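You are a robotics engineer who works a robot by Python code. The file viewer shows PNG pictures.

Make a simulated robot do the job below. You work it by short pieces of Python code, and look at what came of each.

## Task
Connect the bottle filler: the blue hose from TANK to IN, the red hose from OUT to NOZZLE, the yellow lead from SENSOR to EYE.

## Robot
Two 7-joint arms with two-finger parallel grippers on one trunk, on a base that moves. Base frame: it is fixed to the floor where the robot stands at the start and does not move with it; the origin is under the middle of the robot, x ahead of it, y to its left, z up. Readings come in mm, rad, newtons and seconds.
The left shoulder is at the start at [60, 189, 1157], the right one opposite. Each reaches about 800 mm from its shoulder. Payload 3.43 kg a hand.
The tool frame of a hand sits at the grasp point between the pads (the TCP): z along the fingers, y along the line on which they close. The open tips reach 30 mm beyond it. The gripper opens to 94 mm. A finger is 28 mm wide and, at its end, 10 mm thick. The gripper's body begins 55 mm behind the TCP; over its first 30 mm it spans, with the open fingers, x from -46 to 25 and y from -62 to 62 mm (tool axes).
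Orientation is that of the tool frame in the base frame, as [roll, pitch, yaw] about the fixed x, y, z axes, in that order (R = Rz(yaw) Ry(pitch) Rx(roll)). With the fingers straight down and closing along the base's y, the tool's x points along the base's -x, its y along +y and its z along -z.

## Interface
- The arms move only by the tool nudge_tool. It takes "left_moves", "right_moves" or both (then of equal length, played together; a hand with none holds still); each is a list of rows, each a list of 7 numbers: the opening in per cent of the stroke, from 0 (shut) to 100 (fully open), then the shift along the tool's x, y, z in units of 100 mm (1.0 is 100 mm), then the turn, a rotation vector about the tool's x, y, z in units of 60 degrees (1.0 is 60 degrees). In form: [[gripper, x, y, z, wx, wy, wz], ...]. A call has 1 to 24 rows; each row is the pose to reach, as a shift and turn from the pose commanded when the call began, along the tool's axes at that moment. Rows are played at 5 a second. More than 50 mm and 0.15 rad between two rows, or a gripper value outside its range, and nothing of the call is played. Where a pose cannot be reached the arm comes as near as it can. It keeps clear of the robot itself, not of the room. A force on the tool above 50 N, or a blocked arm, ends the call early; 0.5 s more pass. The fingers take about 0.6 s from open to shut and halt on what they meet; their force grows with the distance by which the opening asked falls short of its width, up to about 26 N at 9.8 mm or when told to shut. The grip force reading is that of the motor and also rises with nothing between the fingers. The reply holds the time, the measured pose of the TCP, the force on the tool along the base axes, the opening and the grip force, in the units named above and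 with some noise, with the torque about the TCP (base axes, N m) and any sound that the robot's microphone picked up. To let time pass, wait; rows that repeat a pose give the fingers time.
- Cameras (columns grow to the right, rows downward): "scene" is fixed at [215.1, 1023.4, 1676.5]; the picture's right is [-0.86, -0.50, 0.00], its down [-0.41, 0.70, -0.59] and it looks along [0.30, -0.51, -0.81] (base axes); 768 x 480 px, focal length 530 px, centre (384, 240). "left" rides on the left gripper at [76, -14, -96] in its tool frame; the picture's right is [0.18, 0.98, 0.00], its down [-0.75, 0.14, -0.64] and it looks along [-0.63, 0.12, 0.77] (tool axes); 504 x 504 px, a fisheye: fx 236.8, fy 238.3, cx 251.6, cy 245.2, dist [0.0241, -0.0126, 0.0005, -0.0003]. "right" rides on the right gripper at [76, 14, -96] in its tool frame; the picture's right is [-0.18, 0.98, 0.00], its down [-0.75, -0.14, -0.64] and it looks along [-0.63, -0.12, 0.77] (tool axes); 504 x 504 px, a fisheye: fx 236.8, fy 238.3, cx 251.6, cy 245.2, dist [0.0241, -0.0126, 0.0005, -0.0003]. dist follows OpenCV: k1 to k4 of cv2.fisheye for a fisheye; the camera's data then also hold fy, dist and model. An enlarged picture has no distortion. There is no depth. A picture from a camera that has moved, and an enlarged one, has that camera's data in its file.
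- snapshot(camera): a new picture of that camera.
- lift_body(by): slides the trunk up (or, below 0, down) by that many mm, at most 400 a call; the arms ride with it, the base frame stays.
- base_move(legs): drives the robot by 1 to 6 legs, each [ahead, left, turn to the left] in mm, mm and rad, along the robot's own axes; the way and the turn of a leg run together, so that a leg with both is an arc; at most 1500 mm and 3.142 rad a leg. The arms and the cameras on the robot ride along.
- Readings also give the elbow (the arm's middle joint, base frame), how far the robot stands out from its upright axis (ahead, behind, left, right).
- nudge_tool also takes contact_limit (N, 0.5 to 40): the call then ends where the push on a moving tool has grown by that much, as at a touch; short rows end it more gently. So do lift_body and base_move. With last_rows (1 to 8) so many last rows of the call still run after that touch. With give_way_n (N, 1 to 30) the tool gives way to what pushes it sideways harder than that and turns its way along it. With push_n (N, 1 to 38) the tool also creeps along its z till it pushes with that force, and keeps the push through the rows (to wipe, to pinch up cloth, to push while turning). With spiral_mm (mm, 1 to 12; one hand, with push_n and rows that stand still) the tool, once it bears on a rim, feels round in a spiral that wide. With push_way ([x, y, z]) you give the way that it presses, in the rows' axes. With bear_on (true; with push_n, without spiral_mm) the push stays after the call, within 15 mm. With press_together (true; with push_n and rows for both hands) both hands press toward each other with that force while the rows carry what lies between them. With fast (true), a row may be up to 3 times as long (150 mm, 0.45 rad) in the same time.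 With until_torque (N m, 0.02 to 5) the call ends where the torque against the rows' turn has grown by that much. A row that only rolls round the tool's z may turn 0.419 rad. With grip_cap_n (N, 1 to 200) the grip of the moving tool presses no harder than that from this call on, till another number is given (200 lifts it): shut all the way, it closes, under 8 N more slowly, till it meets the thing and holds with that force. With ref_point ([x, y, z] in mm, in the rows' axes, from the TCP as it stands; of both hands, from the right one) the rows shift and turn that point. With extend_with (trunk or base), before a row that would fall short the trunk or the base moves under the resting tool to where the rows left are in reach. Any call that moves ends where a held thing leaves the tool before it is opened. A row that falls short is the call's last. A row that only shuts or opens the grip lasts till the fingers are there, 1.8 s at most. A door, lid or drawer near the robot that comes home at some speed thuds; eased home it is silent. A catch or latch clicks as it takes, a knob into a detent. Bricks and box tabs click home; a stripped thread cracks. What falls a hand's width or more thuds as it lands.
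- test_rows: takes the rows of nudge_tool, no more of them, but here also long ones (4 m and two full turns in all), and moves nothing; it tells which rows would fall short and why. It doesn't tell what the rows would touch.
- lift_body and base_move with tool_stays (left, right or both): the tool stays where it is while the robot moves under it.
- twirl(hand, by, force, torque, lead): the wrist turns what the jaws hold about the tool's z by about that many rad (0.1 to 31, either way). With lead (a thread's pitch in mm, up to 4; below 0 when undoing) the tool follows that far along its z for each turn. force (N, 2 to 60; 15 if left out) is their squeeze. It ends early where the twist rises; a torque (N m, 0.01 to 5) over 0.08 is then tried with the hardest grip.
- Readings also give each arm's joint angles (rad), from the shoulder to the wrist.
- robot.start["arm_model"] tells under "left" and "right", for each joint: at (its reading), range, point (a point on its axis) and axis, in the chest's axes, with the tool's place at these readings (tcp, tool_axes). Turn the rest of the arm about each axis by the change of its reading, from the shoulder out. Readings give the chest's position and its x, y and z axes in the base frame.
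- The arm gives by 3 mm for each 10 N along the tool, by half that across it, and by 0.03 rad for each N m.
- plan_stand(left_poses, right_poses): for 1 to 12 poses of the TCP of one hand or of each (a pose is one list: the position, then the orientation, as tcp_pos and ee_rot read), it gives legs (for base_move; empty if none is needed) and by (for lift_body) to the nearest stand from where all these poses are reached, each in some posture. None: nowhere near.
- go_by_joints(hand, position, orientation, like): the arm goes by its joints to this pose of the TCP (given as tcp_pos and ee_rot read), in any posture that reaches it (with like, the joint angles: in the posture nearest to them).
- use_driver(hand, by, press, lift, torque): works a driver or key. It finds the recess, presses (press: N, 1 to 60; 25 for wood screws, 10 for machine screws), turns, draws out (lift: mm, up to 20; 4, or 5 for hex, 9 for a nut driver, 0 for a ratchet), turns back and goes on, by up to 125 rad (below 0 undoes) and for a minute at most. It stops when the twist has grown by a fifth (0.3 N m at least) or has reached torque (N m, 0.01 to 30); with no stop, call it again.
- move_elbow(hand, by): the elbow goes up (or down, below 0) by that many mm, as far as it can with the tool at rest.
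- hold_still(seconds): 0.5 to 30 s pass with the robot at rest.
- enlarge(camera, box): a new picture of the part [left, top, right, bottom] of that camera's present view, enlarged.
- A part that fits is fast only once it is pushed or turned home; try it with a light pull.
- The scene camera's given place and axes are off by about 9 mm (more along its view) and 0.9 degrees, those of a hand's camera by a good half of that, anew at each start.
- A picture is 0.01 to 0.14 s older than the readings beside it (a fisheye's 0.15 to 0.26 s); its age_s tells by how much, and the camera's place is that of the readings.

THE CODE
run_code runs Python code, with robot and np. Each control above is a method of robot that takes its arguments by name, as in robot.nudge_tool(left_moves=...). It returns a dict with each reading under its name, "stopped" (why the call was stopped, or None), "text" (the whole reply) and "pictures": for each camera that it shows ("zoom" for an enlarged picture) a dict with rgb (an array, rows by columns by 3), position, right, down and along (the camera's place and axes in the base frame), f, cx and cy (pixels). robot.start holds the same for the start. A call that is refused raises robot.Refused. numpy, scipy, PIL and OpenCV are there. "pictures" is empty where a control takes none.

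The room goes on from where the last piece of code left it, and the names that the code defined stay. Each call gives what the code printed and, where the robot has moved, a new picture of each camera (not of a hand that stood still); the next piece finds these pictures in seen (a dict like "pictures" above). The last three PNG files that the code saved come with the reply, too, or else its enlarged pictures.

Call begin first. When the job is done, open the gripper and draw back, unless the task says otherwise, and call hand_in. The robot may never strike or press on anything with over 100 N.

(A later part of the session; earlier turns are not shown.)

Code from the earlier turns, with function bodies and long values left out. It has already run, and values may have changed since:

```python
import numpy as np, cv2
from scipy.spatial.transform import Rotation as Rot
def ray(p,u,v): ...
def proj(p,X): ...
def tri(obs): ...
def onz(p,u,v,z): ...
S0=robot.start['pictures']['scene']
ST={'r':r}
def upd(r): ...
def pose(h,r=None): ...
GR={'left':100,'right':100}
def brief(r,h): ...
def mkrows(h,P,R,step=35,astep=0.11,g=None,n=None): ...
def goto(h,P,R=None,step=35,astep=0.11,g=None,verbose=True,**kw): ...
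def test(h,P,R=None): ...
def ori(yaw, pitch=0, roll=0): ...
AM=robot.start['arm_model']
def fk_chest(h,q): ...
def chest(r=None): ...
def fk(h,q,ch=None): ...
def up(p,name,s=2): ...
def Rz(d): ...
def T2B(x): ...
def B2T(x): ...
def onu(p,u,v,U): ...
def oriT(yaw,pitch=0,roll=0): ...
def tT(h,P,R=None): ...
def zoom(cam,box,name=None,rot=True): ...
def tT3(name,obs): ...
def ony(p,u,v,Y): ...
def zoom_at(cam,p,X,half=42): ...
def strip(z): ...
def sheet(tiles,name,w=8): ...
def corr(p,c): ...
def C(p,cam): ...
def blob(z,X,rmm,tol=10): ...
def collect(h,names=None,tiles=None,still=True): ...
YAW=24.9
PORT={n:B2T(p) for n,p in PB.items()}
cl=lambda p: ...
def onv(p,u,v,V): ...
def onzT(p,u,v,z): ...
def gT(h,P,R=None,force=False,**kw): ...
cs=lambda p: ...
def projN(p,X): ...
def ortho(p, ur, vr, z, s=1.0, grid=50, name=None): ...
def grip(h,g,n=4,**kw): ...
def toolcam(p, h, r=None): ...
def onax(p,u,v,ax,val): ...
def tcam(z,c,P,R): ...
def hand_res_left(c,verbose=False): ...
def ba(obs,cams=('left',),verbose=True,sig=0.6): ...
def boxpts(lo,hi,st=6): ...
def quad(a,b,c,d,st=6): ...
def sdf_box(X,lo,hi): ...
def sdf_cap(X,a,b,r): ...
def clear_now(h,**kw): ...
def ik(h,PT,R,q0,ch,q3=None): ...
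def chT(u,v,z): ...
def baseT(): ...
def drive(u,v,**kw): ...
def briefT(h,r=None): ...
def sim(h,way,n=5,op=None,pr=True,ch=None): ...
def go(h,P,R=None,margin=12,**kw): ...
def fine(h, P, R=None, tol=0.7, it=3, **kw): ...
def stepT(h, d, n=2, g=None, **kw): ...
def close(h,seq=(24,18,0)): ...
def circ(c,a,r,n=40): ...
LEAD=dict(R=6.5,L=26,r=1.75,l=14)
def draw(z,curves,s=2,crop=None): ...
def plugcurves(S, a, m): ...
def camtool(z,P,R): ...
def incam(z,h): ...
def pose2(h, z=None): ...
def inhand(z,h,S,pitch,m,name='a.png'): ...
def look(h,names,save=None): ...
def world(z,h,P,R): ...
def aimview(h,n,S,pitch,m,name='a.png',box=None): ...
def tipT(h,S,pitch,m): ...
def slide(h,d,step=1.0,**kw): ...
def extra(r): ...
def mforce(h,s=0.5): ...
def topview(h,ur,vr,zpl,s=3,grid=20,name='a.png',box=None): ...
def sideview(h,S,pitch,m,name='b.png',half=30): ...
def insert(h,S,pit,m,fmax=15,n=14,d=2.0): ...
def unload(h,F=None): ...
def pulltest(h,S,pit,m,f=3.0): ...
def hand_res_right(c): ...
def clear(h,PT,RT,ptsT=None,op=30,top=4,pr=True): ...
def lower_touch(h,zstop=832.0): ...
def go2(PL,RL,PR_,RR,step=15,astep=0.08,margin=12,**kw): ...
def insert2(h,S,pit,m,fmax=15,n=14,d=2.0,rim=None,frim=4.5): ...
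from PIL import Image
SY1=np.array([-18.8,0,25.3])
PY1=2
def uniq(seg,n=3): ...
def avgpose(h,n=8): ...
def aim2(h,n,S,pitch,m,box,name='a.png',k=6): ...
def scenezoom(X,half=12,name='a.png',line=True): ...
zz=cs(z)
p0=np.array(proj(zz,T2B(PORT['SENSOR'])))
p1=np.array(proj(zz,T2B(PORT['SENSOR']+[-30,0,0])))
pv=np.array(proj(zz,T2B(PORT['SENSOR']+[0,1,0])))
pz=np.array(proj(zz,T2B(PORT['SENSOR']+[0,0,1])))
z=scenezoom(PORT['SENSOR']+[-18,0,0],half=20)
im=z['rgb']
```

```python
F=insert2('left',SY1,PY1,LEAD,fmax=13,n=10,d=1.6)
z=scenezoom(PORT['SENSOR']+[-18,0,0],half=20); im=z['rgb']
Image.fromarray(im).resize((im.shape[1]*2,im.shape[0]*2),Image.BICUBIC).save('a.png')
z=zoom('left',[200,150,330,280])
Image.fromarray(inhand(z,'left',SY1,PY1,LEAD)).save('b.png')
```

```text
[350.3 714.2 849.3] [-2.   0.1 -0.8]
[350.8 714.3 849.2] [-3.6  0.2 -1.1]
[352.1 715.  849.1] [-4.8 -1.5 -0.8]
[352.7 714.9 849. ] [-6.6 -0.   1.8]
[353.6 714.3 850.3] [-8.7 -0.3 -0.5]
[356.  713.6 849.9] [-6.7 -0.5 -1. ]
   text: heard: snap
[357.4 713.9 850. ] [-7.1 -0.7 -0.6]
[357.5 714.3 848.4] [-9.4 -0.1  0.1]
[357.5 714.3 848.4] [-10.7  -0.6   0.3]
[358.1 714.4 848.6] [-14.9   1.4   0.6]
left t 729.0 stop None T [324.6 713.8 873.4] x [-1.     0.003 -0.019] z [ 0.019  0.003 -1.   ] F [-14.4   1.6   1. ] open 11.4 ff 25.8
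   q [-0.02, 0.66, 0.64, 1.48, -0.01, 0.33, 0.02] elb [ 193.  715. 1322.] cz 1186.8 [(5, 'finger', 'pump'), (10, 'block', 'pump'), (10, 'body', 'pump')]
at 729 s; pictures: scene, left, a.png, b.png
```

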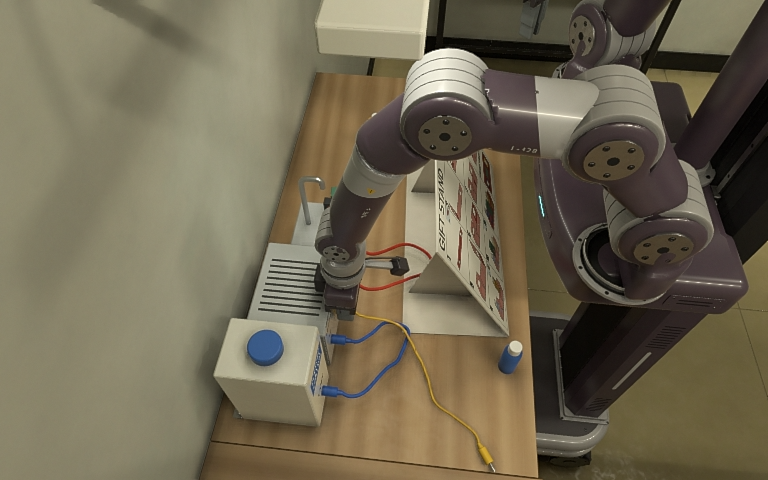

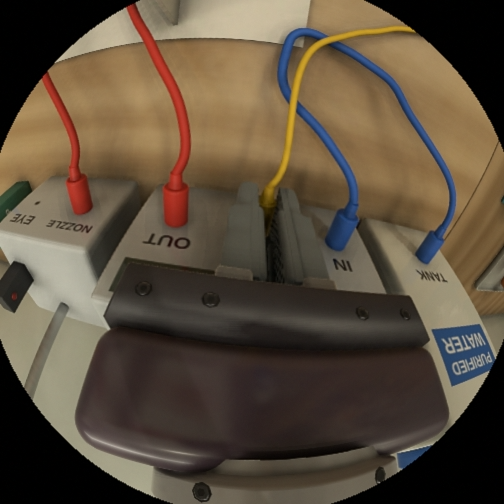

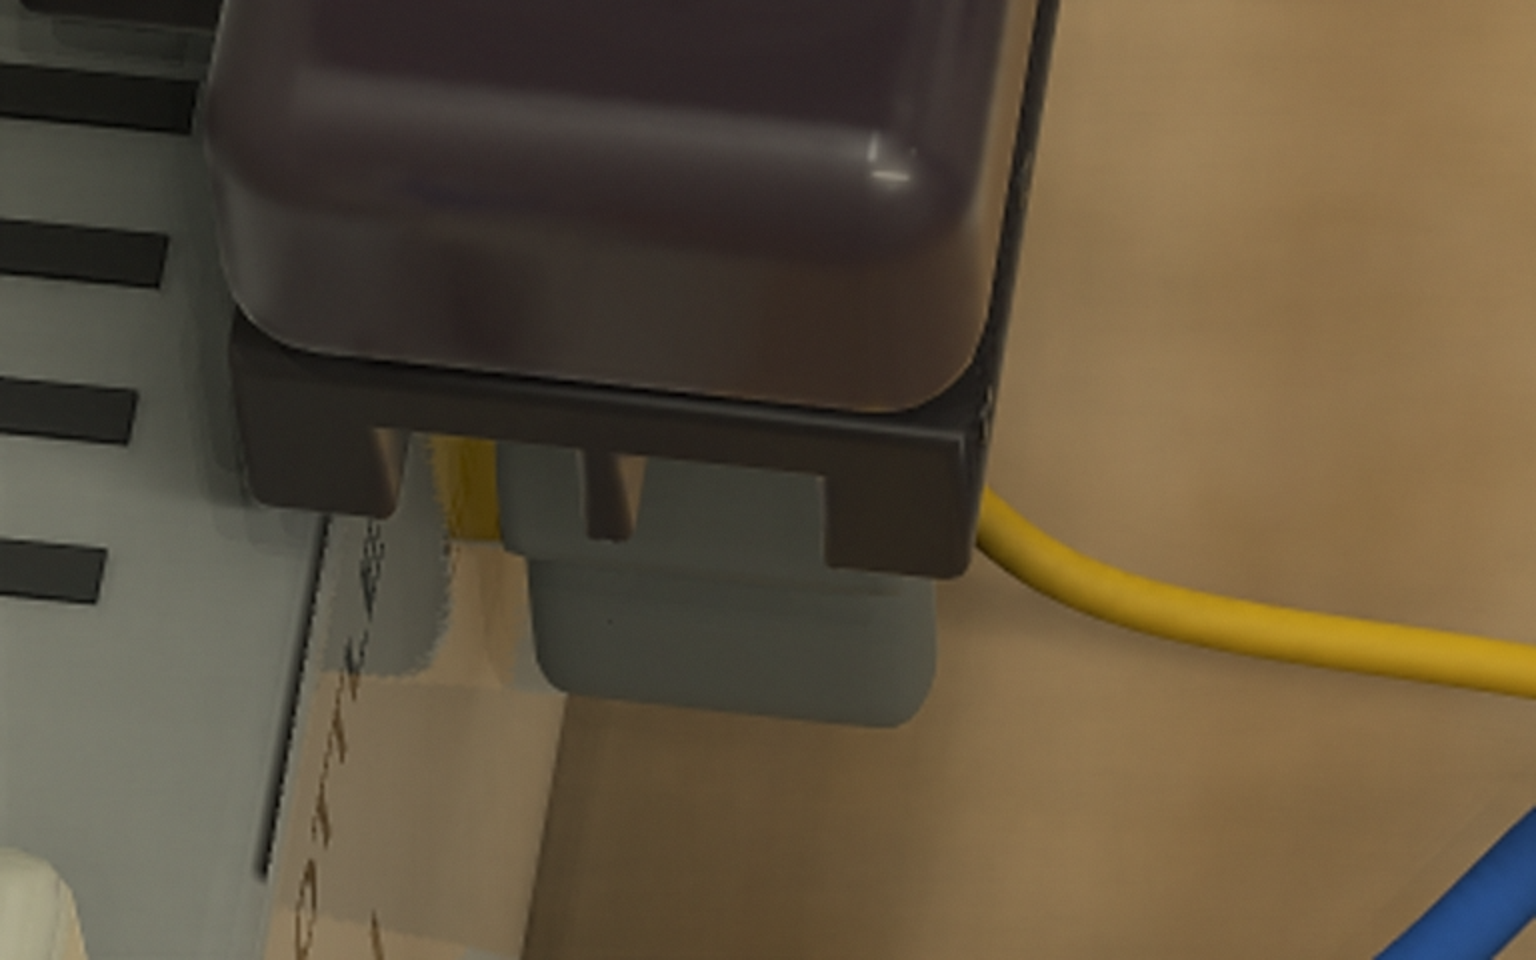

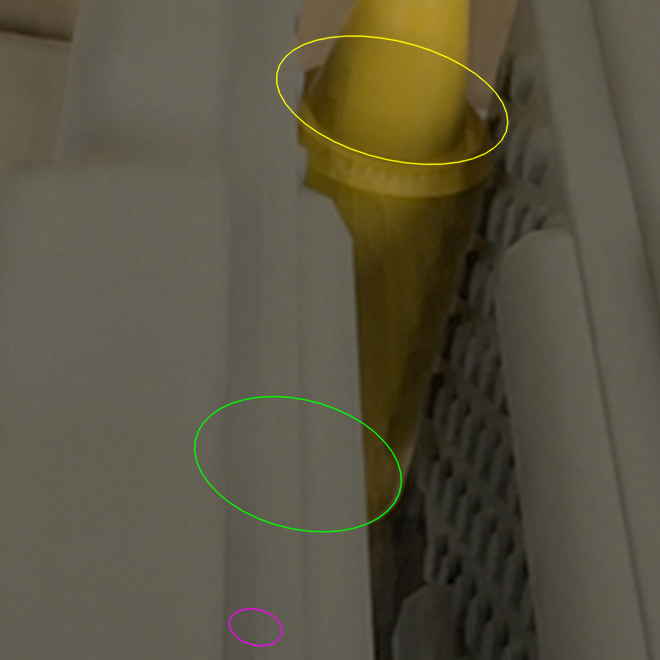

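```python
unload('left')
pulltest('left',SY1,PY1,LEAD,f=2.5)
print(tipT('left',SY1,PY1,LEAD))
grip('left',28,n=5)
z=scenezoom(PORT['SENSOR']+[-18,0,0],half=20); im=z['rgb']
Image.fromarray(im).resize((im.shape[1]*2,im.shape[0]*2),Image.BICUBIC).save('a.png')
z=zoom('left',[200,150,330,280])
Image.fromarray(z['rgb']).resize((1008,1008),Image.BICUBIC).save('b.png')
```

```text
unload [-10.2  -0.2  -0.4]
  unload [-2.3  0.4 -1.6]
  unload [-0.4 -1.5 -1.5]
  unload [ 0.4  0.2 -1. ]
  pull [358.  714.1 848.7] [ 2.5  1.5 -1. ]
  unload [ 0.1 -1.7  2.1]
  unload [ 1.2  0.2 -0.2]
[358.091 713.984 848.711]
left t 738.2 stop None T [324.5 713.5 874.3] x [-0.999  0.006 -0.037] z [ 0.037  0.003 -0.999] F [ 0.5 -0.3 -0.9] open 26.7 ff 0.0
   q [-0.02, 0.65, 0.65, 1.5, -0.01, 0.3, 0.02] elb [ 194.  713. 1325.] cz 1188.1 [(5, 'finger', 'pump'), (11, 'block', 'pump'), (11, 'body', 'pump')]
at 738 s; pictures: scene, left, a.png, b.png
```

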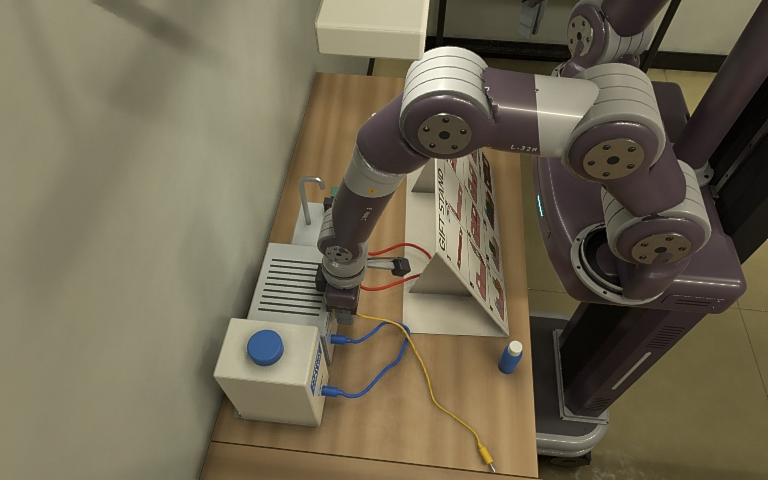

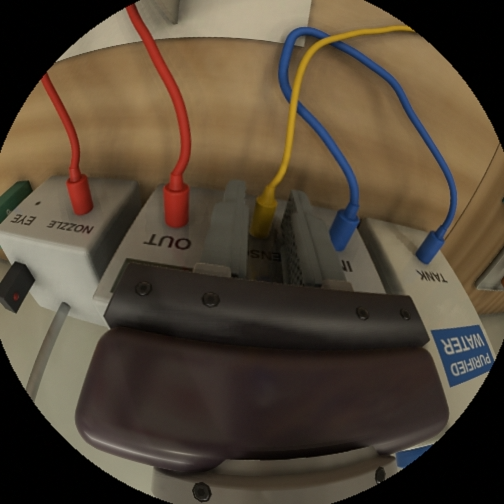

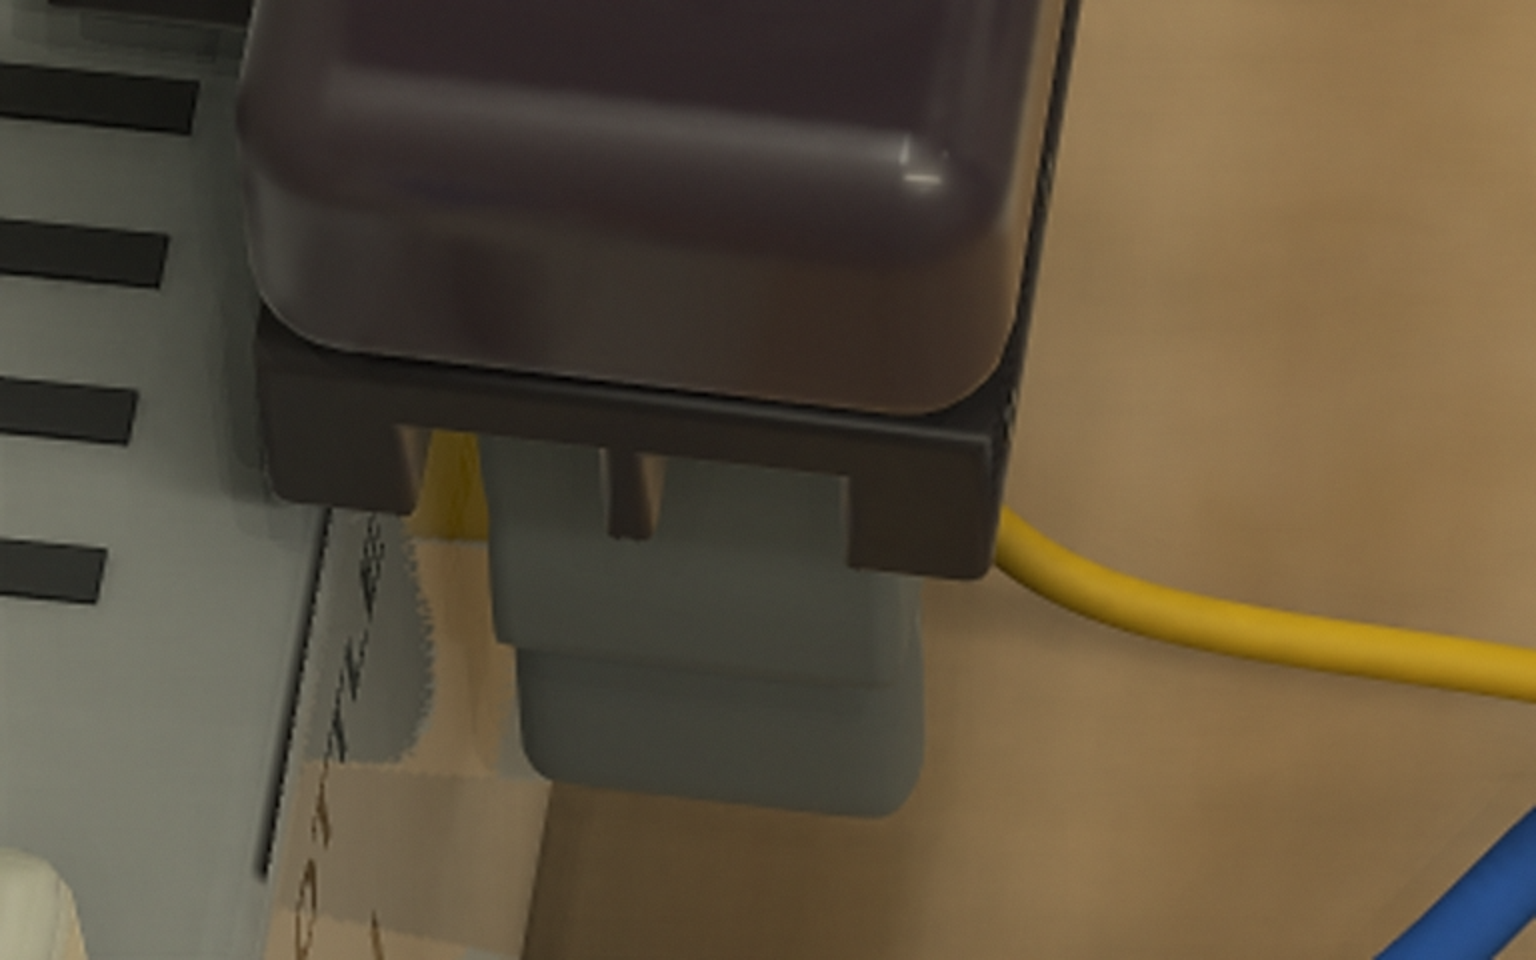

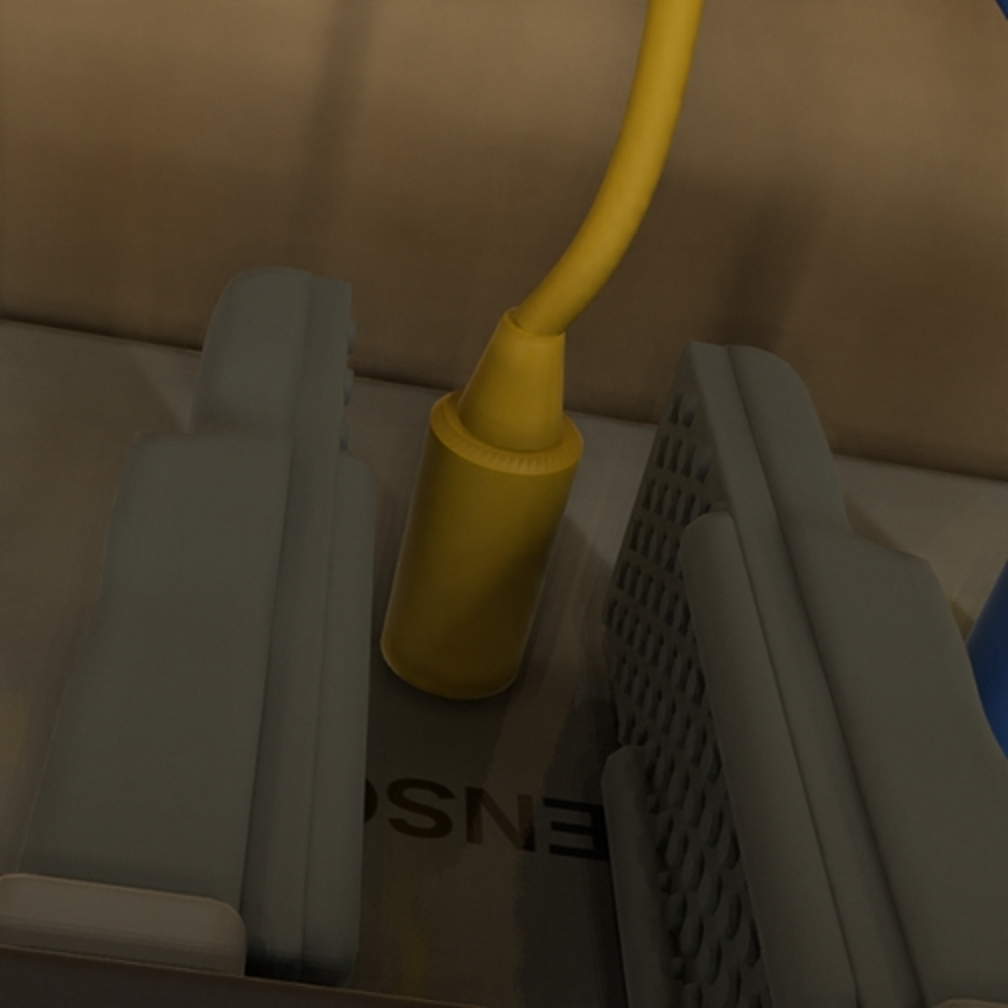

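```python
slide('left',[-3,0,20],step=4,contact_limit=5); briefT('left')
way=[([302,714,902],oriT(0,2)),([299,748,905],oriT(0,2)),([292,775,935],oriT(0,2)),([270,815,965],oriT(0,2))]
sim('left',way)
for P,R in way:
    go('left',P,R,step=8,contact_limit=6,margin=6)
    assert not ST['r']['stopped']
sc=cs(robot.snapshot(camera='scene')['pictures']['scene'])
for px in((483,449),(490,463),(494,472)): print(onzT(sc,px[0],px[1],805.5))
way=[([160,870,975],oriT(60,2)),([60,915,940],oriT(115,2))]
sim('left',way)
```

```text
left t 739.8 stop None T [321.1 714.8 893.6] x [-0.999  0.006 -0.038] z [ 0.038  0.004 -0.999] F [ 0.6 -0.8 -0.1] open 26.7 ff 0.1
   q [-0.01, 0.58, 0.65, 1.55, -0.01, 0.32, 0.02] elb [ 184.  714. 1342.] cz 1188.1 [(8, 'finger', 'pump'), (30, 'block', 'pump'), (30, 'body', 'pump')]
 sim [302. 714. 902.] [-0.01, 0.52, 0.68, 1.62, 0.0, 0.29, 0.01] 0.0 [(12, 'finger', 'pump'), (24, 'cam', 'sign'), (32, 'block', 'pump')]
 sim [299. 748. 905.] [0.09, 0.51, 0.68, 1.63, 0.01, 0.29, -0.1] 0.0 [(23, 'cam', 'sign'), (28, 'finger', 'pump'), (29, 'body', 'tank')]
 sim [292. 775. 935.] [0.16, 0.42, 0.66, 1.69, 0.02, 0.34, -0.18] 0.0 [(19, 'cam', 'sign'), (21, 'block', 'tank'), (27, 'body', 'tank')]
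 sim [270. 815. 965.] [0.29, 0.32, 0.64, 1.76, 0.03, 0.39, -0.32] 0.0 [(19, 'block', 'tank'), (25, 'cam', 'sign'), (35, 'body', 'tank')]
left t 741.0 stop None T [302.4 713.  903.1] x [-0.999 -0.004 -0.036] z [ 0.036 -0.006 -0.999] F [-0.8  0.2  0.7] open 26.7 ff 0.0
   q [-0.01, 0.51, 0.68, 1.63, 0.02, 0.29, 0.0] elb [ 174.  714. 1355.] cz 1188.1 [(24, 'cam', 'sign'), (27, 'finger', 'pump'), (31, 'camarm', 'sign')]
left t 742.8 stop None T [298.  749.  906.4] x [-0.999 -0.004 -0.034] z [ 0.034  0.002 -0.999] F [-0.4  0.3 -1.6] open 26.7 ff 0.1
   q [0.08, 0.5, 0.68, 1.64, 0.0, 0.29, -0.08] elb [ 172.  737. 1356.] cz 1188.1 [(22, 'cam', 'sign'), (30, 'body', 'tank'), (30, 'camarm', 'sign')]
left t 744.8 stop None T [292.4 774.8 933.7] x [-0.999  0.005 -0.034] z [ 0.034  0.001 -0.999] F [ 0.3 -0.3 -0.1] open 26.7 ff 0.1
   q [0.16, 0.42, 0.66, 1.69, 0.01, 0.34, -0.17] elb [ 155.  752. 1378.] cz 1188.1 [(21, 'block', 'tank'), (22, 'cam', 'sign'), (29, 'body', 'tank')]
left t 747.4 stop None T [270.  816.5 963.8] x [-0.999 -0.005 -0.035] z [ 0.035  0.001 -0.999] F [-0.3 -0.3 -0.2] open 26.7 ff 0.1
   q [0.29, 0.31, 0.64, 1.77, 0.03, 0.38, -0.31] elb [ 126.  775. 1402.] cz 1186.9 [(44, 'block', 'tank'), (53, 'cam', 'sign'), (59, 'finger', 'tank')]
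[ 80.39  912.547 805.5  ]
[ 69.459 932.628 805.5  ]
[ 63.375 945.314 805.5  ]
 sim [160. 870. 975.] [0.58, 0.09, 0.73, 2.03, -0.06, 0.26, 0.53] 0.0 [(49, 'cam', 'sign'), (59, 'block', 'tank'), (65, 'camarm', 'sign')]
 sim [ 60. 915. 940.] [0.98, -0.0, 0.98, 2.0, -0.2, 0.15, 1.23] 0.0 [(65, 'cam', 'sign'), (82, 'camarm', 'sign'), (91, 'finger', 'rack')]
at 747 s; pictures: scene, left
```

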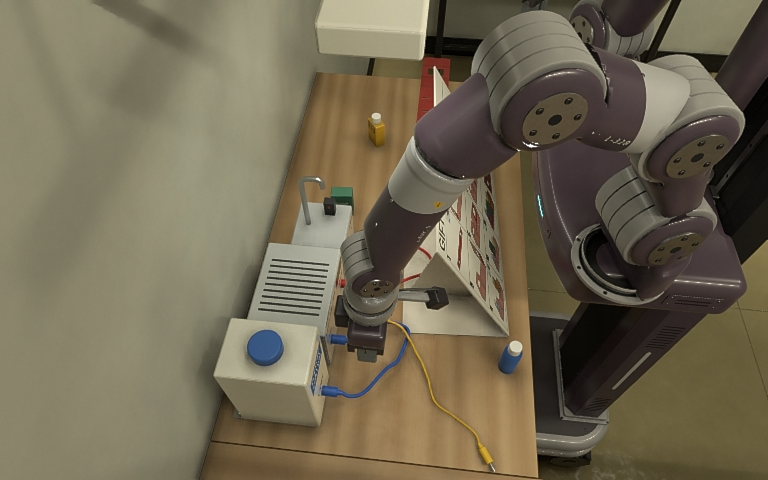

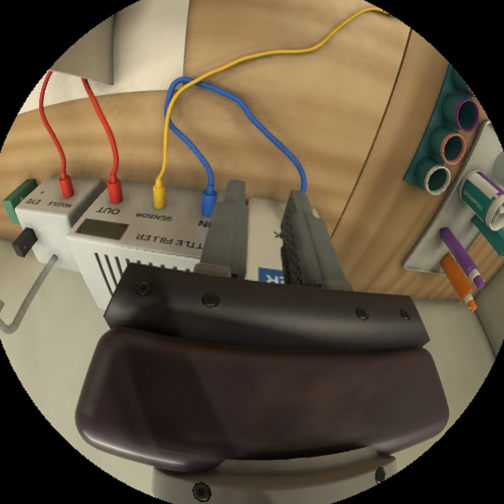

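```python
q0=np.array(ST['r']['left_joint angles'])
for bu,bv,cz in ((-126,534,1187),(-126,534,1100),(-126,450,1187),(-126,450,1120),(-200,480,1187),(-200,480,1120),(-126,400,1150)):
    ch=chT(bu,bv,cz); q=q0.copy()
    for P,R in (([160,870,975],oriT(60,2)),([78,917,900],oriT(118,2)),([78,917,831],oriT(118,2))):
        q,e,pts=ik('left',np.array(P,float),R,q,ch)
    print(bu,bv,cz,q.round(2),round(e,1),uniq(clear('left',np.array(P,float),Rz(YAW).T@R,pts,op=34,pr=False),3))
print(AM['left']['range'])
```

```text
-126 534 1187 [ 0.91  0.6   0.82  1.89  0.17 -0.19  0.98] 0.0 [(56, 'block', 'rack'), (59, 'finger', 'rack'), (60, 'body', 'rack')]
-126 534 1100 [ 0.91  0.07  1.04  1.89 -0.25  0.13  1.4 ] 0.0 [(56, 'block', 'rack'), (59, 'finger', 'rack'), (60, 'body', 'rack')]
-126 450 1187 [ 1.07  0.52  0.99  1.49 -0.25  0.12  1.23] 0.0 [(56, 'block', 'rack'), (59, 'finger', 'rack'), (60, 'body', 'rack')]
-126 450 1120 [ 1.07  0.38  0.82  1.73 -0.15  0.19  1.14] 0.0 [(56, 'block', 'rack'), (59, 'finger', 'rack'), (60, 'body', 'rack')]
-200 480 1187 [ 0.83  0.6   0.89  1.49 -0.21  0.16  1.44] 0.0 [(56, 'block', 'rack'), (59, 'finger', 'rack'), (60, 'body', 'rack')]
-200 480 1120 [ 0.83  0.43  0.78  1.68 -0.13  0.25  1.36] 0.0 [(56, 'block', 'rack'), (59, 'finger', 'rack'), (60, 'body', 'rack')]
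-126 400 1150 [ 1.14  0.59  0.74  1.55 -0.11  0.25  1.03] 0.0 [(56, 'block', 'rack'), (59, 'finger', 'rack'), (60, 'body', 'rack')]
[[-2.25147, 2.25147], [-0.31416, 2.70526], [-0.45379, 1.65806], [0.03491, 2.56563], [-2.86234, 2.86234], [-2.00713, 0.95993], [-3.00197, 3.00197]]
at 747 s; pictures: none, as the robot has not moved
```

```python
for px in((622,98),(440,56),(740,85)): print(onzT(sc,px[0],px[1],0).round())
pr_=robot.snapshot(camera='right')['pictures']['right']
for px in((187,222),(81,157),(0,248),(146,303)): print(px,onzT(C(pr_,'right'),px[0],px[1],10).round())
go('left',[170,880,975],oriT(50,2),step=12,astep=0.1)
```

```text
[ -718. -1033.     0.]
[  179. -1272.     0.]
[-1319. -1199.     0.]
(187, 222) [ 183. -679.   10.]
(81, 157) [-613. -693.   10.]
(0, 248) [-1528. -2438.    10.]
(146, 303) [  311. -1747.    10.]
left t 749.8 stop None T [171.1 879.3 975.6] x [-0.641 -0.766 -0.036] z [ 0.024  0.027 -0.999] F [-0.3  0.  -0.7] open 26.7 ff 0.1
   q [0.59, 0.12, 0.7, 2.0, -0.03, 0.28, 0.31] elb [  66.  808. 1428.] cz 1186.9 [(75, 'cam', 'sign'), (92, 'camarm', 'sign'), (103, 'elbow', 'lamp')]
at 750 s; pictures: scene, left
```

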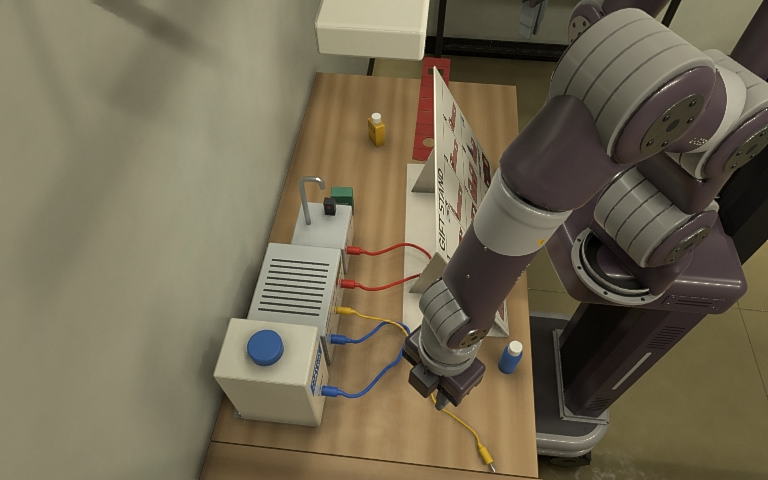

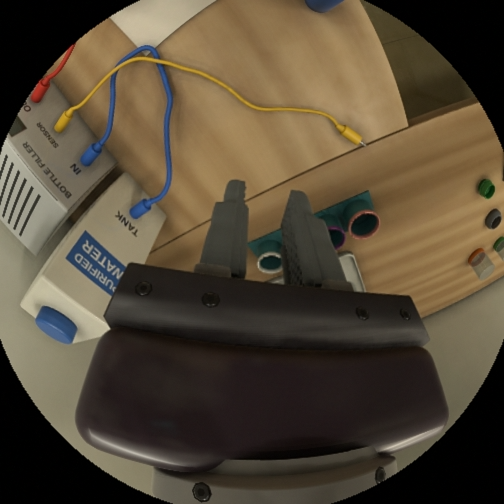

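```python
drive(-128,425,tool_stays='left')
r=upd(robot.lift_body(by=-50,tool_stays='both')); print(r['stopped'])
briefT('left'); briefT('right')
way=[([100,905,940],oriT(100,2)),([78,917,870],oriT(118,2)),([78,917,832],oriT(118,2))]
sim('left',way)
GR['left']=36
for P,R in way[:2]:
    go('left',P,R,step=12,astep=0.1)
a=topview('left',(30,110),(880,960),805.5,s=10,grid=10,name='a.png',box=[200,120,340,260])
```

```text
base None [-127.1  421.9   -0.3] [347.0, 261.0, 508.0, 422.0]
None
left t 754.3 stop None T [171.  878.1 977.1] x [-0.643 -0.765 -0.035] z [ 0.023  0.026 -0.999] F [-0.1 -1.1  0. ] open 26.7 ff 0.1
   q [0.85, 0.21, 0.56, 1.77, 0.0, 0.57, 0.02] elb [  46.  736. 1385.] cz 1138.7 [(74, 'cam', 'sign'), (92, 'camarm', 'sign'), (108, 'body', 'sign')]
right t 754.3 stop None T [  25.7   50.1 1086.6] x [-0.769  0.64  -0.003] z [-0.001 -0.006 -1.   ] F [0.3 1.5 0.6] open 11.7 ff 0.1
   q [1.1, -0.33, 0.32, 2.33, -0.0, 0.82, -0.4] elb [ -75.  248. 1448.] cz 1138.7 [(206, 'elbow', 'lamp'), (223, 'forearm', 'lamp'), (223, 'upper', 'sign')]
 sim [100. 905. 940.] [1.05, 0.23, 0.63, 1.81, -0.05, 0.44, 0.75] 0.0 [(71, 'cam', 'sign'), (88, 'camarm', 'sign'), (102, 'finger', 'rack')]
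 sim [ 78. 917. 870.] [1.12, 0.4, 0.73, 1.71, -0.1, 0.29, 1.04] 0.0 [(63, 'finger', 'rack'), (87, 'cam', 'sign'), (88, 'block', 'rack')]
 sim [ 78. 917. 832.] [1.12, 0.51, 0.77, 1.64, -0.13, 0.22, 1.07] 0.0 [(56, 'block', 'rack'), (60, 'body', 'rack'), (61, 'finger', 'rack')]
left t 756.7 stop None T [100.2 906.1 938.8] x [ 0.17  -0.985 -0.034] z [-0.004  0.034 -0.999] F [ 0.9 -0.3  0. ] open 33.8 ff 0.0
   q [1.05, 0.23, 0.63, 1.81, -0.05, 0.44, 0.74] elb [  24.  765. 1370.] cz 1138.7 [(86, 'cam', 'sign'), (100, 'finger', 'rack'), (101, 'camarm', 'sign')]
left t 758.6 stop None T [ 77.3 916.8 869.5] x [ 0.47  -0.882 -0.035] z [-0.018  0.03  -0.999] F [-0.   0.2 -0.2] open 33.8 ff 0.0
   q [1.12, 0.4, 0.73, 1.72, -0.1, 0.28, 1.04] elb [  30.  808. 1322.] cz 1138.7 [(62, 'finger', 'rack'), (87, 'block', 'rack'), (90, 'body', 'rack')]
at 759 s; pictures: scene, right, left, a.png
```

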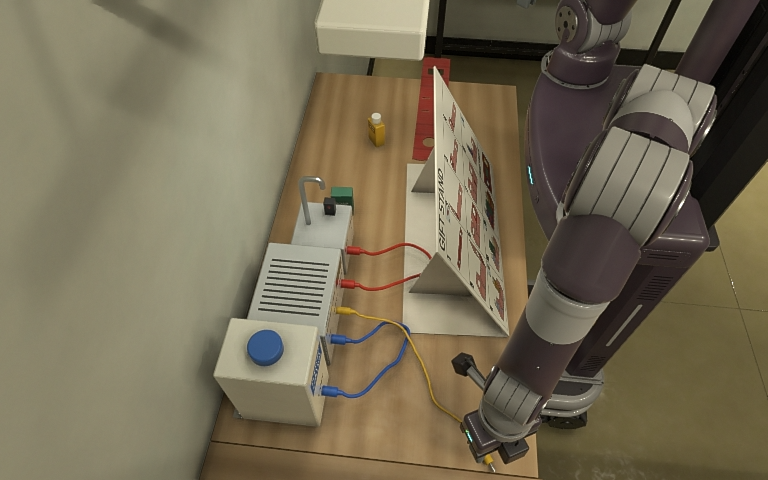

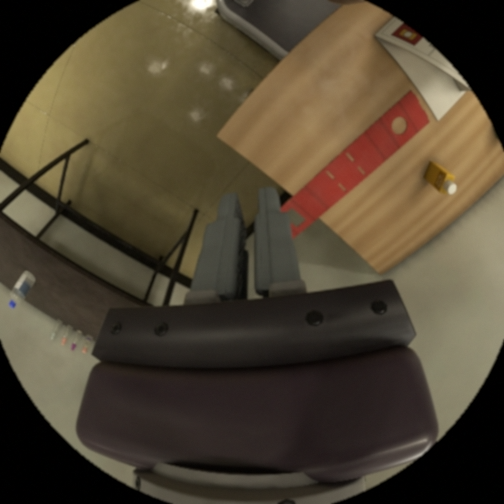

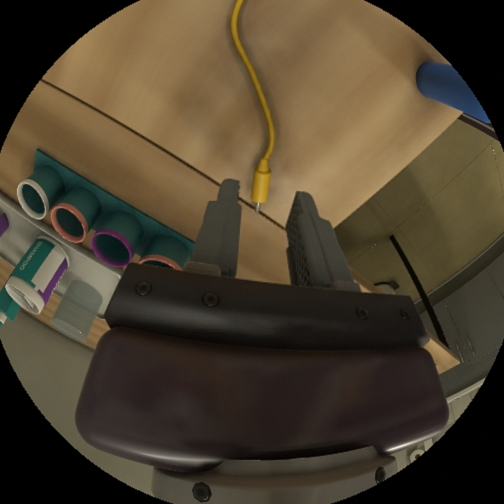

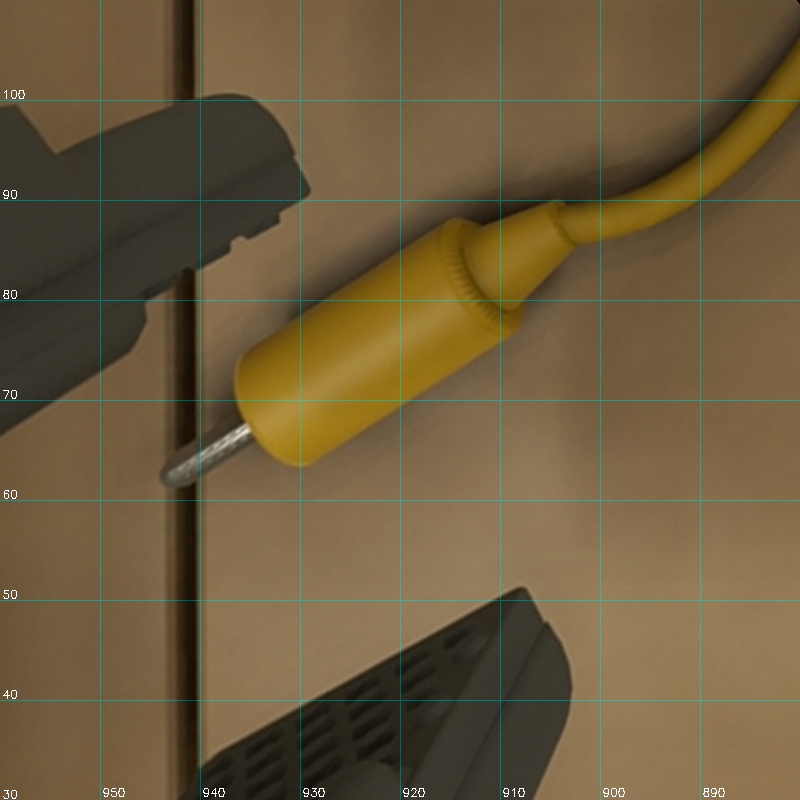

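```python
go('left',[79.1,917.3,840],oriT(123,2),step=8,contact_limit=6)
fine('left',[79.1,917.3,840],oriT(123,2))
lower_touch('left',831.5)
briefT('left')
close('left')
z=zoom('left',[200,150,330,280])
SY2=np.array([-18.8,0,25.3]); PY2=2
Image.fromarray(inhand(z,'left',SY2,PY2,LEAD)).save('a.png')
```

```text
left t 760.4 stop None T [ 80.  916.7 840.4] x [ 0.546 -0.837 -0.034] z [-0.022  0.026 -0.999] F [-0.9  0.1 -0.2] open 33.8 ff 0.0
   q [1.11, 0.48, 0.76, 1.65, -0.14, 0.24, 1.17] elb [  38.  821. 1299.] cz 1138.7 [(57, 'finger', 'rack'), (63, 'block', 'rack'), (64, 'body', 'rack')]
left t 762.4 stop None T [ 78.2 917.9 839.5] x [ 0.546 -0.837 -0.036] z [-0.019  0.03  -0.999] F [-0.1  0.5  0.5] open 33.8 ff 0.0
   q [1.12, 0.48, 0.76, 1.66, -0.13, 0.23, 1.16] elb [  38.  820. 1299.] cz 1138.7 [(56, 'finger', 'rack'), (62, 'block', 'rack'), (63, 'body', 'rack')]
lowered [ 79.5 917.1 830.6] [-0.2 -0.3 -0.1]
left t 767.0 stop None T [ 78.9 917.4 831.3] x [ 0.545 -0.838 -0.035] z [-0.019  0.03  -0.999] F [0.6 0.6 0.3] open 33.8 ff 0.0
   q [1.12, 0.5, 0.77, 1.64, -0.14, 0.22, 1.17] elb [  40.  824. 1292.] cz 1138.7 [(56, 'block', 'rack'), (57, 'finger', 'rack'), (58, 'body', 'rack')]
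F [ 0.056 -0.235  0.21 ]
left t 769.6 stop None T [ 78.4 917.5 831.4] x [ 0.545 -0.838 -0.031] z [-0.018  0.025 -1.   ] F [-0.7  0.4 -0.6] open 10.7 ff 26.2
   q [1.12, 0.51, 0.76, 1.64, -0.13, 0.22, 1.16] elb [  39.  824. 1292.] cz 1138.7 [(56, 'block', 'rack'), (57, 'body', 'rack'), (63, 'finger', 'rack')]
at 770 s; pictures: scene, left, a.png
```

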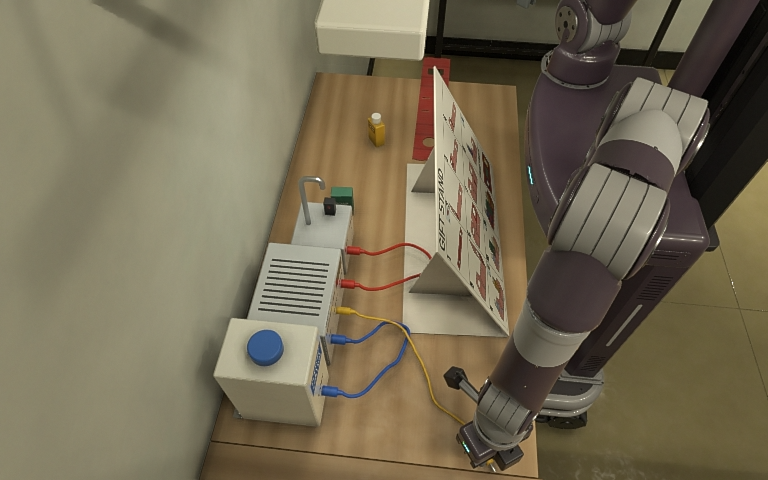

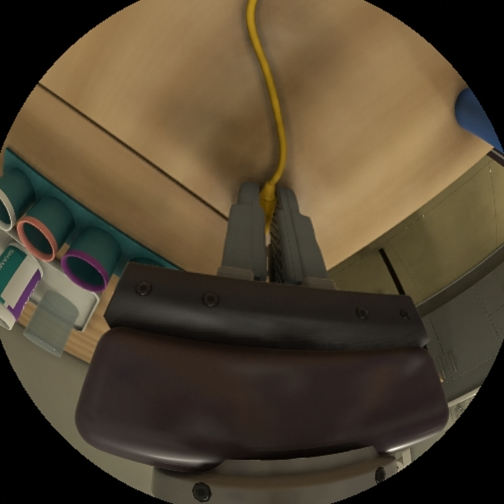

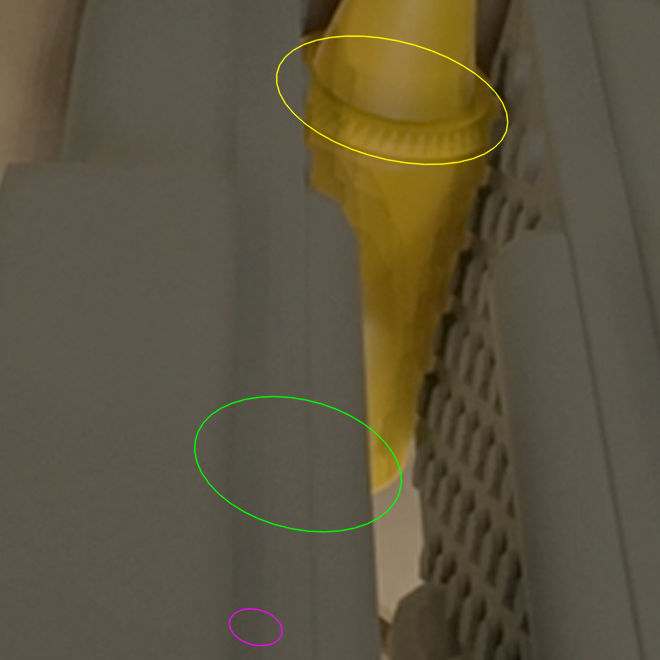

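```python
grip('left',26,n=4)
z0=zoom('left',[200,150,330,280])
d=-3.2*np.array([np.cos(np.radians(123)),np.sin(np.radians(123)),0])
stepT('left',d+[0,0,-0.4],n=3); print(mforce('left')); briefT('left')
z1=zoom('left',[200,150,330,280])
close('left',seq=(20,16,0))
z=zoom('left',[200,150,330,280])
Image.fromarray(np.hstack([inhand(zq,'left',SY2,PY2,LEAD) for zq in(z0,z1,z)])).save('a.png')
```

```text
left t 770.9 stop None T [ 78.6 917.1 831.6] x [ 0.545 -0.838 -0.03 ] z [-0.018  0.024 -1.   ] F [-0.6  1.5  0. ] open 24.9 ff 0.1
   q [1.12, 0.51, 0.76, 1.64, -0.13, 0.22, 1.16] elb [  39.  824. 1292.] cz 1138.7 [(56, 'block', 'rack'), (58, 'body', 'rack'), (59, 'finger', 'rack')]
[0.155 0.192 0.03 ]
left t 772.0 stop None T [ 79.1 914.9 831.3] x [ 0.545 -0.838 -0.03 ] z [-0.018  0.024 -1.   ] F [-1.   0.1 -1.1] open 24.9 ff 0.1
   q [1.11, 0.51, 0.77, 1.64, -0.13, 0.22, 1.17] elb [  41.  823. 1291.] cz 1138.7 [(58, 'block', 'rack'), (59, 'body', 'rack'), (61, 'finger', 'rack')]
F [ 0.085  0.159 -0.23 ]
left t 774.7 stop None T [ 78.7 913.3 829.9] x [ 0.545 -0.837 -0.039] z [-0.021  0.033 -0.999] F [ 0.7  0.8 -0.6] open 11.2 ff 25.7
   q [1.11, 0.5, 0.78, 1.64, -0.16, 0.21, 1.2] elb [  41.  822. 1292.] cz 1138.7 [(58, 'block', 'rack'), (60, 'body', 'rack'), (67, 'finger', 'rack')]
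at 775 s; pictures: scene, a.png
```

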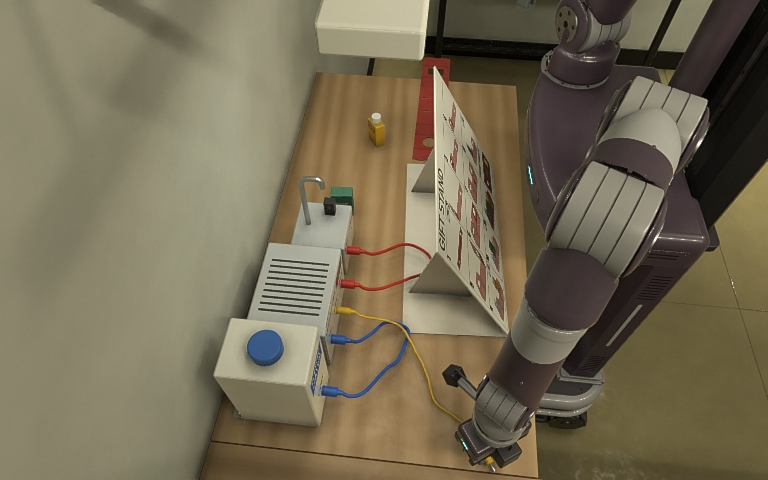

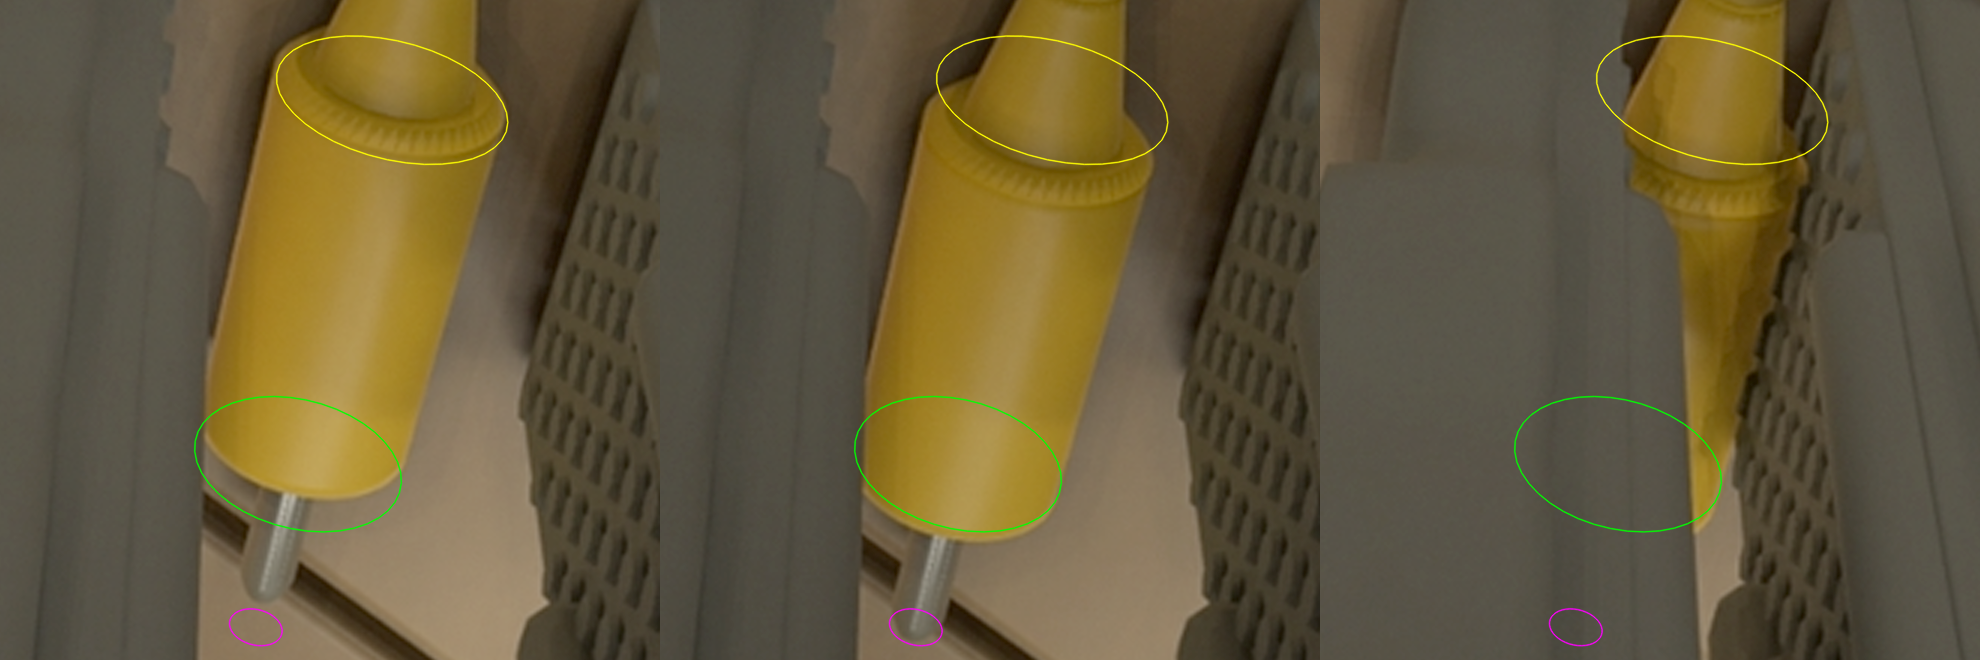

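```python
SY2=np.array([-19.3,0,24.9]); PY2=2.2
wayE=[([85,910,880],oriT(123,2)),([120,900,985],oriT(90,2)),([190,860,1075],oriT(45,2)),([265,760,1135],oriT(0,2)),([288,640,1130],oriT(-50,2)),([290,560,1080],oriT(-78,2)),([290,530,1000],oriT(-78,2)),([298,525,900],oriT(-78,2)),([302,523,885],oriT(-40,2)),([302,523,876],oriT(0,2)),([324.5,533,874],oriT(0,2))]
sim('left',wayE)
slide('left',[2,-2,20],step=4)
for P,R in wayE[:3]:
    go('left',P,R,step=14,astep=0.09)
```

```text
sim [ 85. 910. 880.] [1.09, 0.37, 0.72, 1.73, -0.1, 0.31, 1.16] 0.0 [(66, 'block', 'rack'), (67, 'body', 'rack'), (67, 'finger', 'rack')]
 sim [120. 900. 985.] [0.99, 0.16, 0.57, 1.81, -0.04, 0.58, 0.61] 0.0 [(80, 'finger', 'rack'), (81, 'cam', 'sign'), (97, 'camarm', 'sign')]
 sim [ 190.  860. 1075.] [0.78, 0.07, 0.42, 1.75, -0.0, 0.86, 0.01] 0.0 [(80, 'cam', 'sign'), (99, 'camarm', 'sign'), (109, 'elbow', 'lamp')]
 sim [ 265.  760. 1135.] [0.44, 0.31, -0.21, 2.02, 0.02, 0.96, -0.44] 8.7 [(69, 'elbow', 'lamp'), (73, 'finger', 'sign'), (75, 'forearm', 'lamp')]
 sim [ 288.  640. 1130.] [0.1, 0.3, -0.21, 2.04, 0.03, 0.96, -0.99] 7.1 [(57, 'elbow', 'lamp'), (67, 'forearm', 'lamp'), (76, 'finger', 'sign')]
 sim [ 290.  560. 1080.] [-0.12, 0.39, -0.17, 2.06, 0.04, 0.86, -1.27] 0.0 [(52, 'elbow', 'lamp'), (68, 'forearm', 'lamp'), (69, 'finger', 'faucet')]
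 sim [ 290.  530. 1000.] [-0.2, 0.52, -0.08, 2.09, 0.06, 0.6, -1.21] 0.0 [(39, 'body', 'sign'), (44, 'cam', 'sign'), (49, 'body', 'faucet')]
 sim [298. 525. 900.] [-0.21, 0.75, 0.01, 2.02, 0.09, 0.35, -1.24] 0.0 [(23, 'finger', 'nozz'), (33, 'body', 'faucet'), (36, 'cam', 'sign')]
 sim [302. 523. 885.] [-0.22, 0.79, 0.02, 2.0, 0.06, 0.3, -0.53] 0.0 [(16, 'finger', 'nozz'), (26, 'body', 'faucet'), (28, 'block', 'eye')]
 sim [302. 523. 876.] [-0.23, 0.81, 0.03, 2.0, -0.03, 0.27, 0.26] 0.0 [(18, 'finger', 'nozz'), (25, 'block', 'eye'), (26, 'cam', 'sign')]
 sim [324.5 533.  874. ] [-0.2, 0.86, 0.0, 1.92, -0.02, 0.33, 0.22] 0.0 [(5, 'finger', 'nozz'), (7, 'block', 'eye'), (16, 'block', 'faucet')]
left t 777.3 stop None T [ 84.9 909.9 880.7] x [ 0.544 -0.839 -0.03 ] z [-0.017  0.025 -1.   ] F [-0.3  0.3  0.3] open 11.2 ff 25.6
   q [1.09, 0.36, 0.72, 1.73, -0.09, 0.31, 1.14] elb [  33.  798. 1331.] cz 1138.7 [(74, 'finger', 'rack'), (94, 'body', 'bbottle'), (100, 'block', 'rack')]
left t 779.3 stop None T [118.5 900.1 983.6] x [-0.007 -0.999 -0.032] z [ 0.001  0.032 -0.999] F [ 0.2  0.4 -0.6] open 11.2 ff 26.0
   q [1.0, 0.16, 0.56, 1.82, -0.03, 0.58, 0.59] elb [  18.  739. 1393.] cz 1138.7 [(84, 'cam', 'sign'), (101, 'camarm', 'sign'), (135, 'finger', 'bbottle')]
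left t 781.6 stop None T [ 189.8  859.3 1074.3] x [-0.706 -0.707 -0.033] z [ 0.023  0.024 -0.999] F [-0.4  0.4  0.5] open 11.3 ff 26.0
   q [0.78, 0.07, 0.41, 1.76, 0.0, 0.86, 0.02] elb [  17.  690. 1422.] cz 1138.7 [(109, 'elbow', 'lamp'), (110, 'body', 'sign'), (112, 'cam', 'sign')]
at 782 s; pictures: scene, left
```

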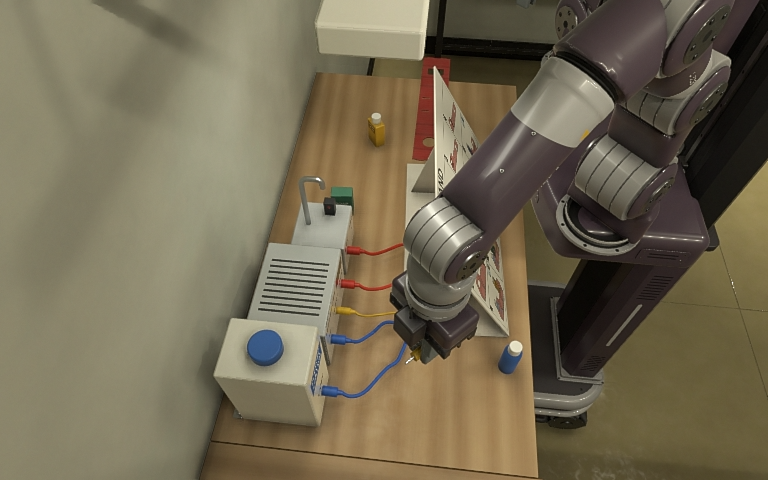

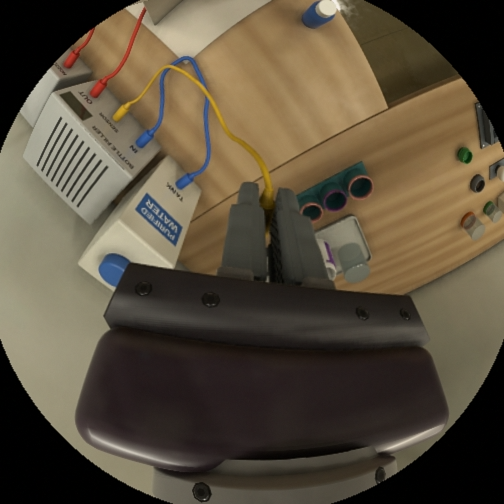

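```python
way=[([265,765,1115],oriT(0,10)),([286,650,1115],oriT(-50,4,0))]
sim('left',way)
go('left',*way[0],step=14,astep=0.09)
```

```text
sim [ 265.  765. 1115.] [0.49, -0.02, 0.39, 1.77, 0.11, 0.85, -0.55] 0.0 [(74, 'finger', 'sign'), (88, 'elbow', 'lamp'), (95, 'body', 'sign')]
 sim [ 286.  650. 1115.] [0.15, 0.12, 0.18, 1.84, 0.07, 0.96, -1.06] 0.0 [(60, 'elbow', 'lamp'), (72, 'finger', 'sign'), (74, 'forearm', 'lamp')]
left t 784.3 stop None T [ 265.1  765.6 1116.1] x [-0.985 -0.001 -0.174] z [ 0.174  0.005 -0.985] F [-0.2  0.4  0.2] open 11.3 ff 25.7
   q [0.48, -0.02, 0.38, 1.77, 0.1, 0.85, -0.54] elb [  11.  649. 1434.] cz 1138.7 [(77, 'finger', 'sign'), (88, 'elbow', 'lamp'), (96, 'forearm', 'lamp')]
at 784 s; pictures: scene, left
```

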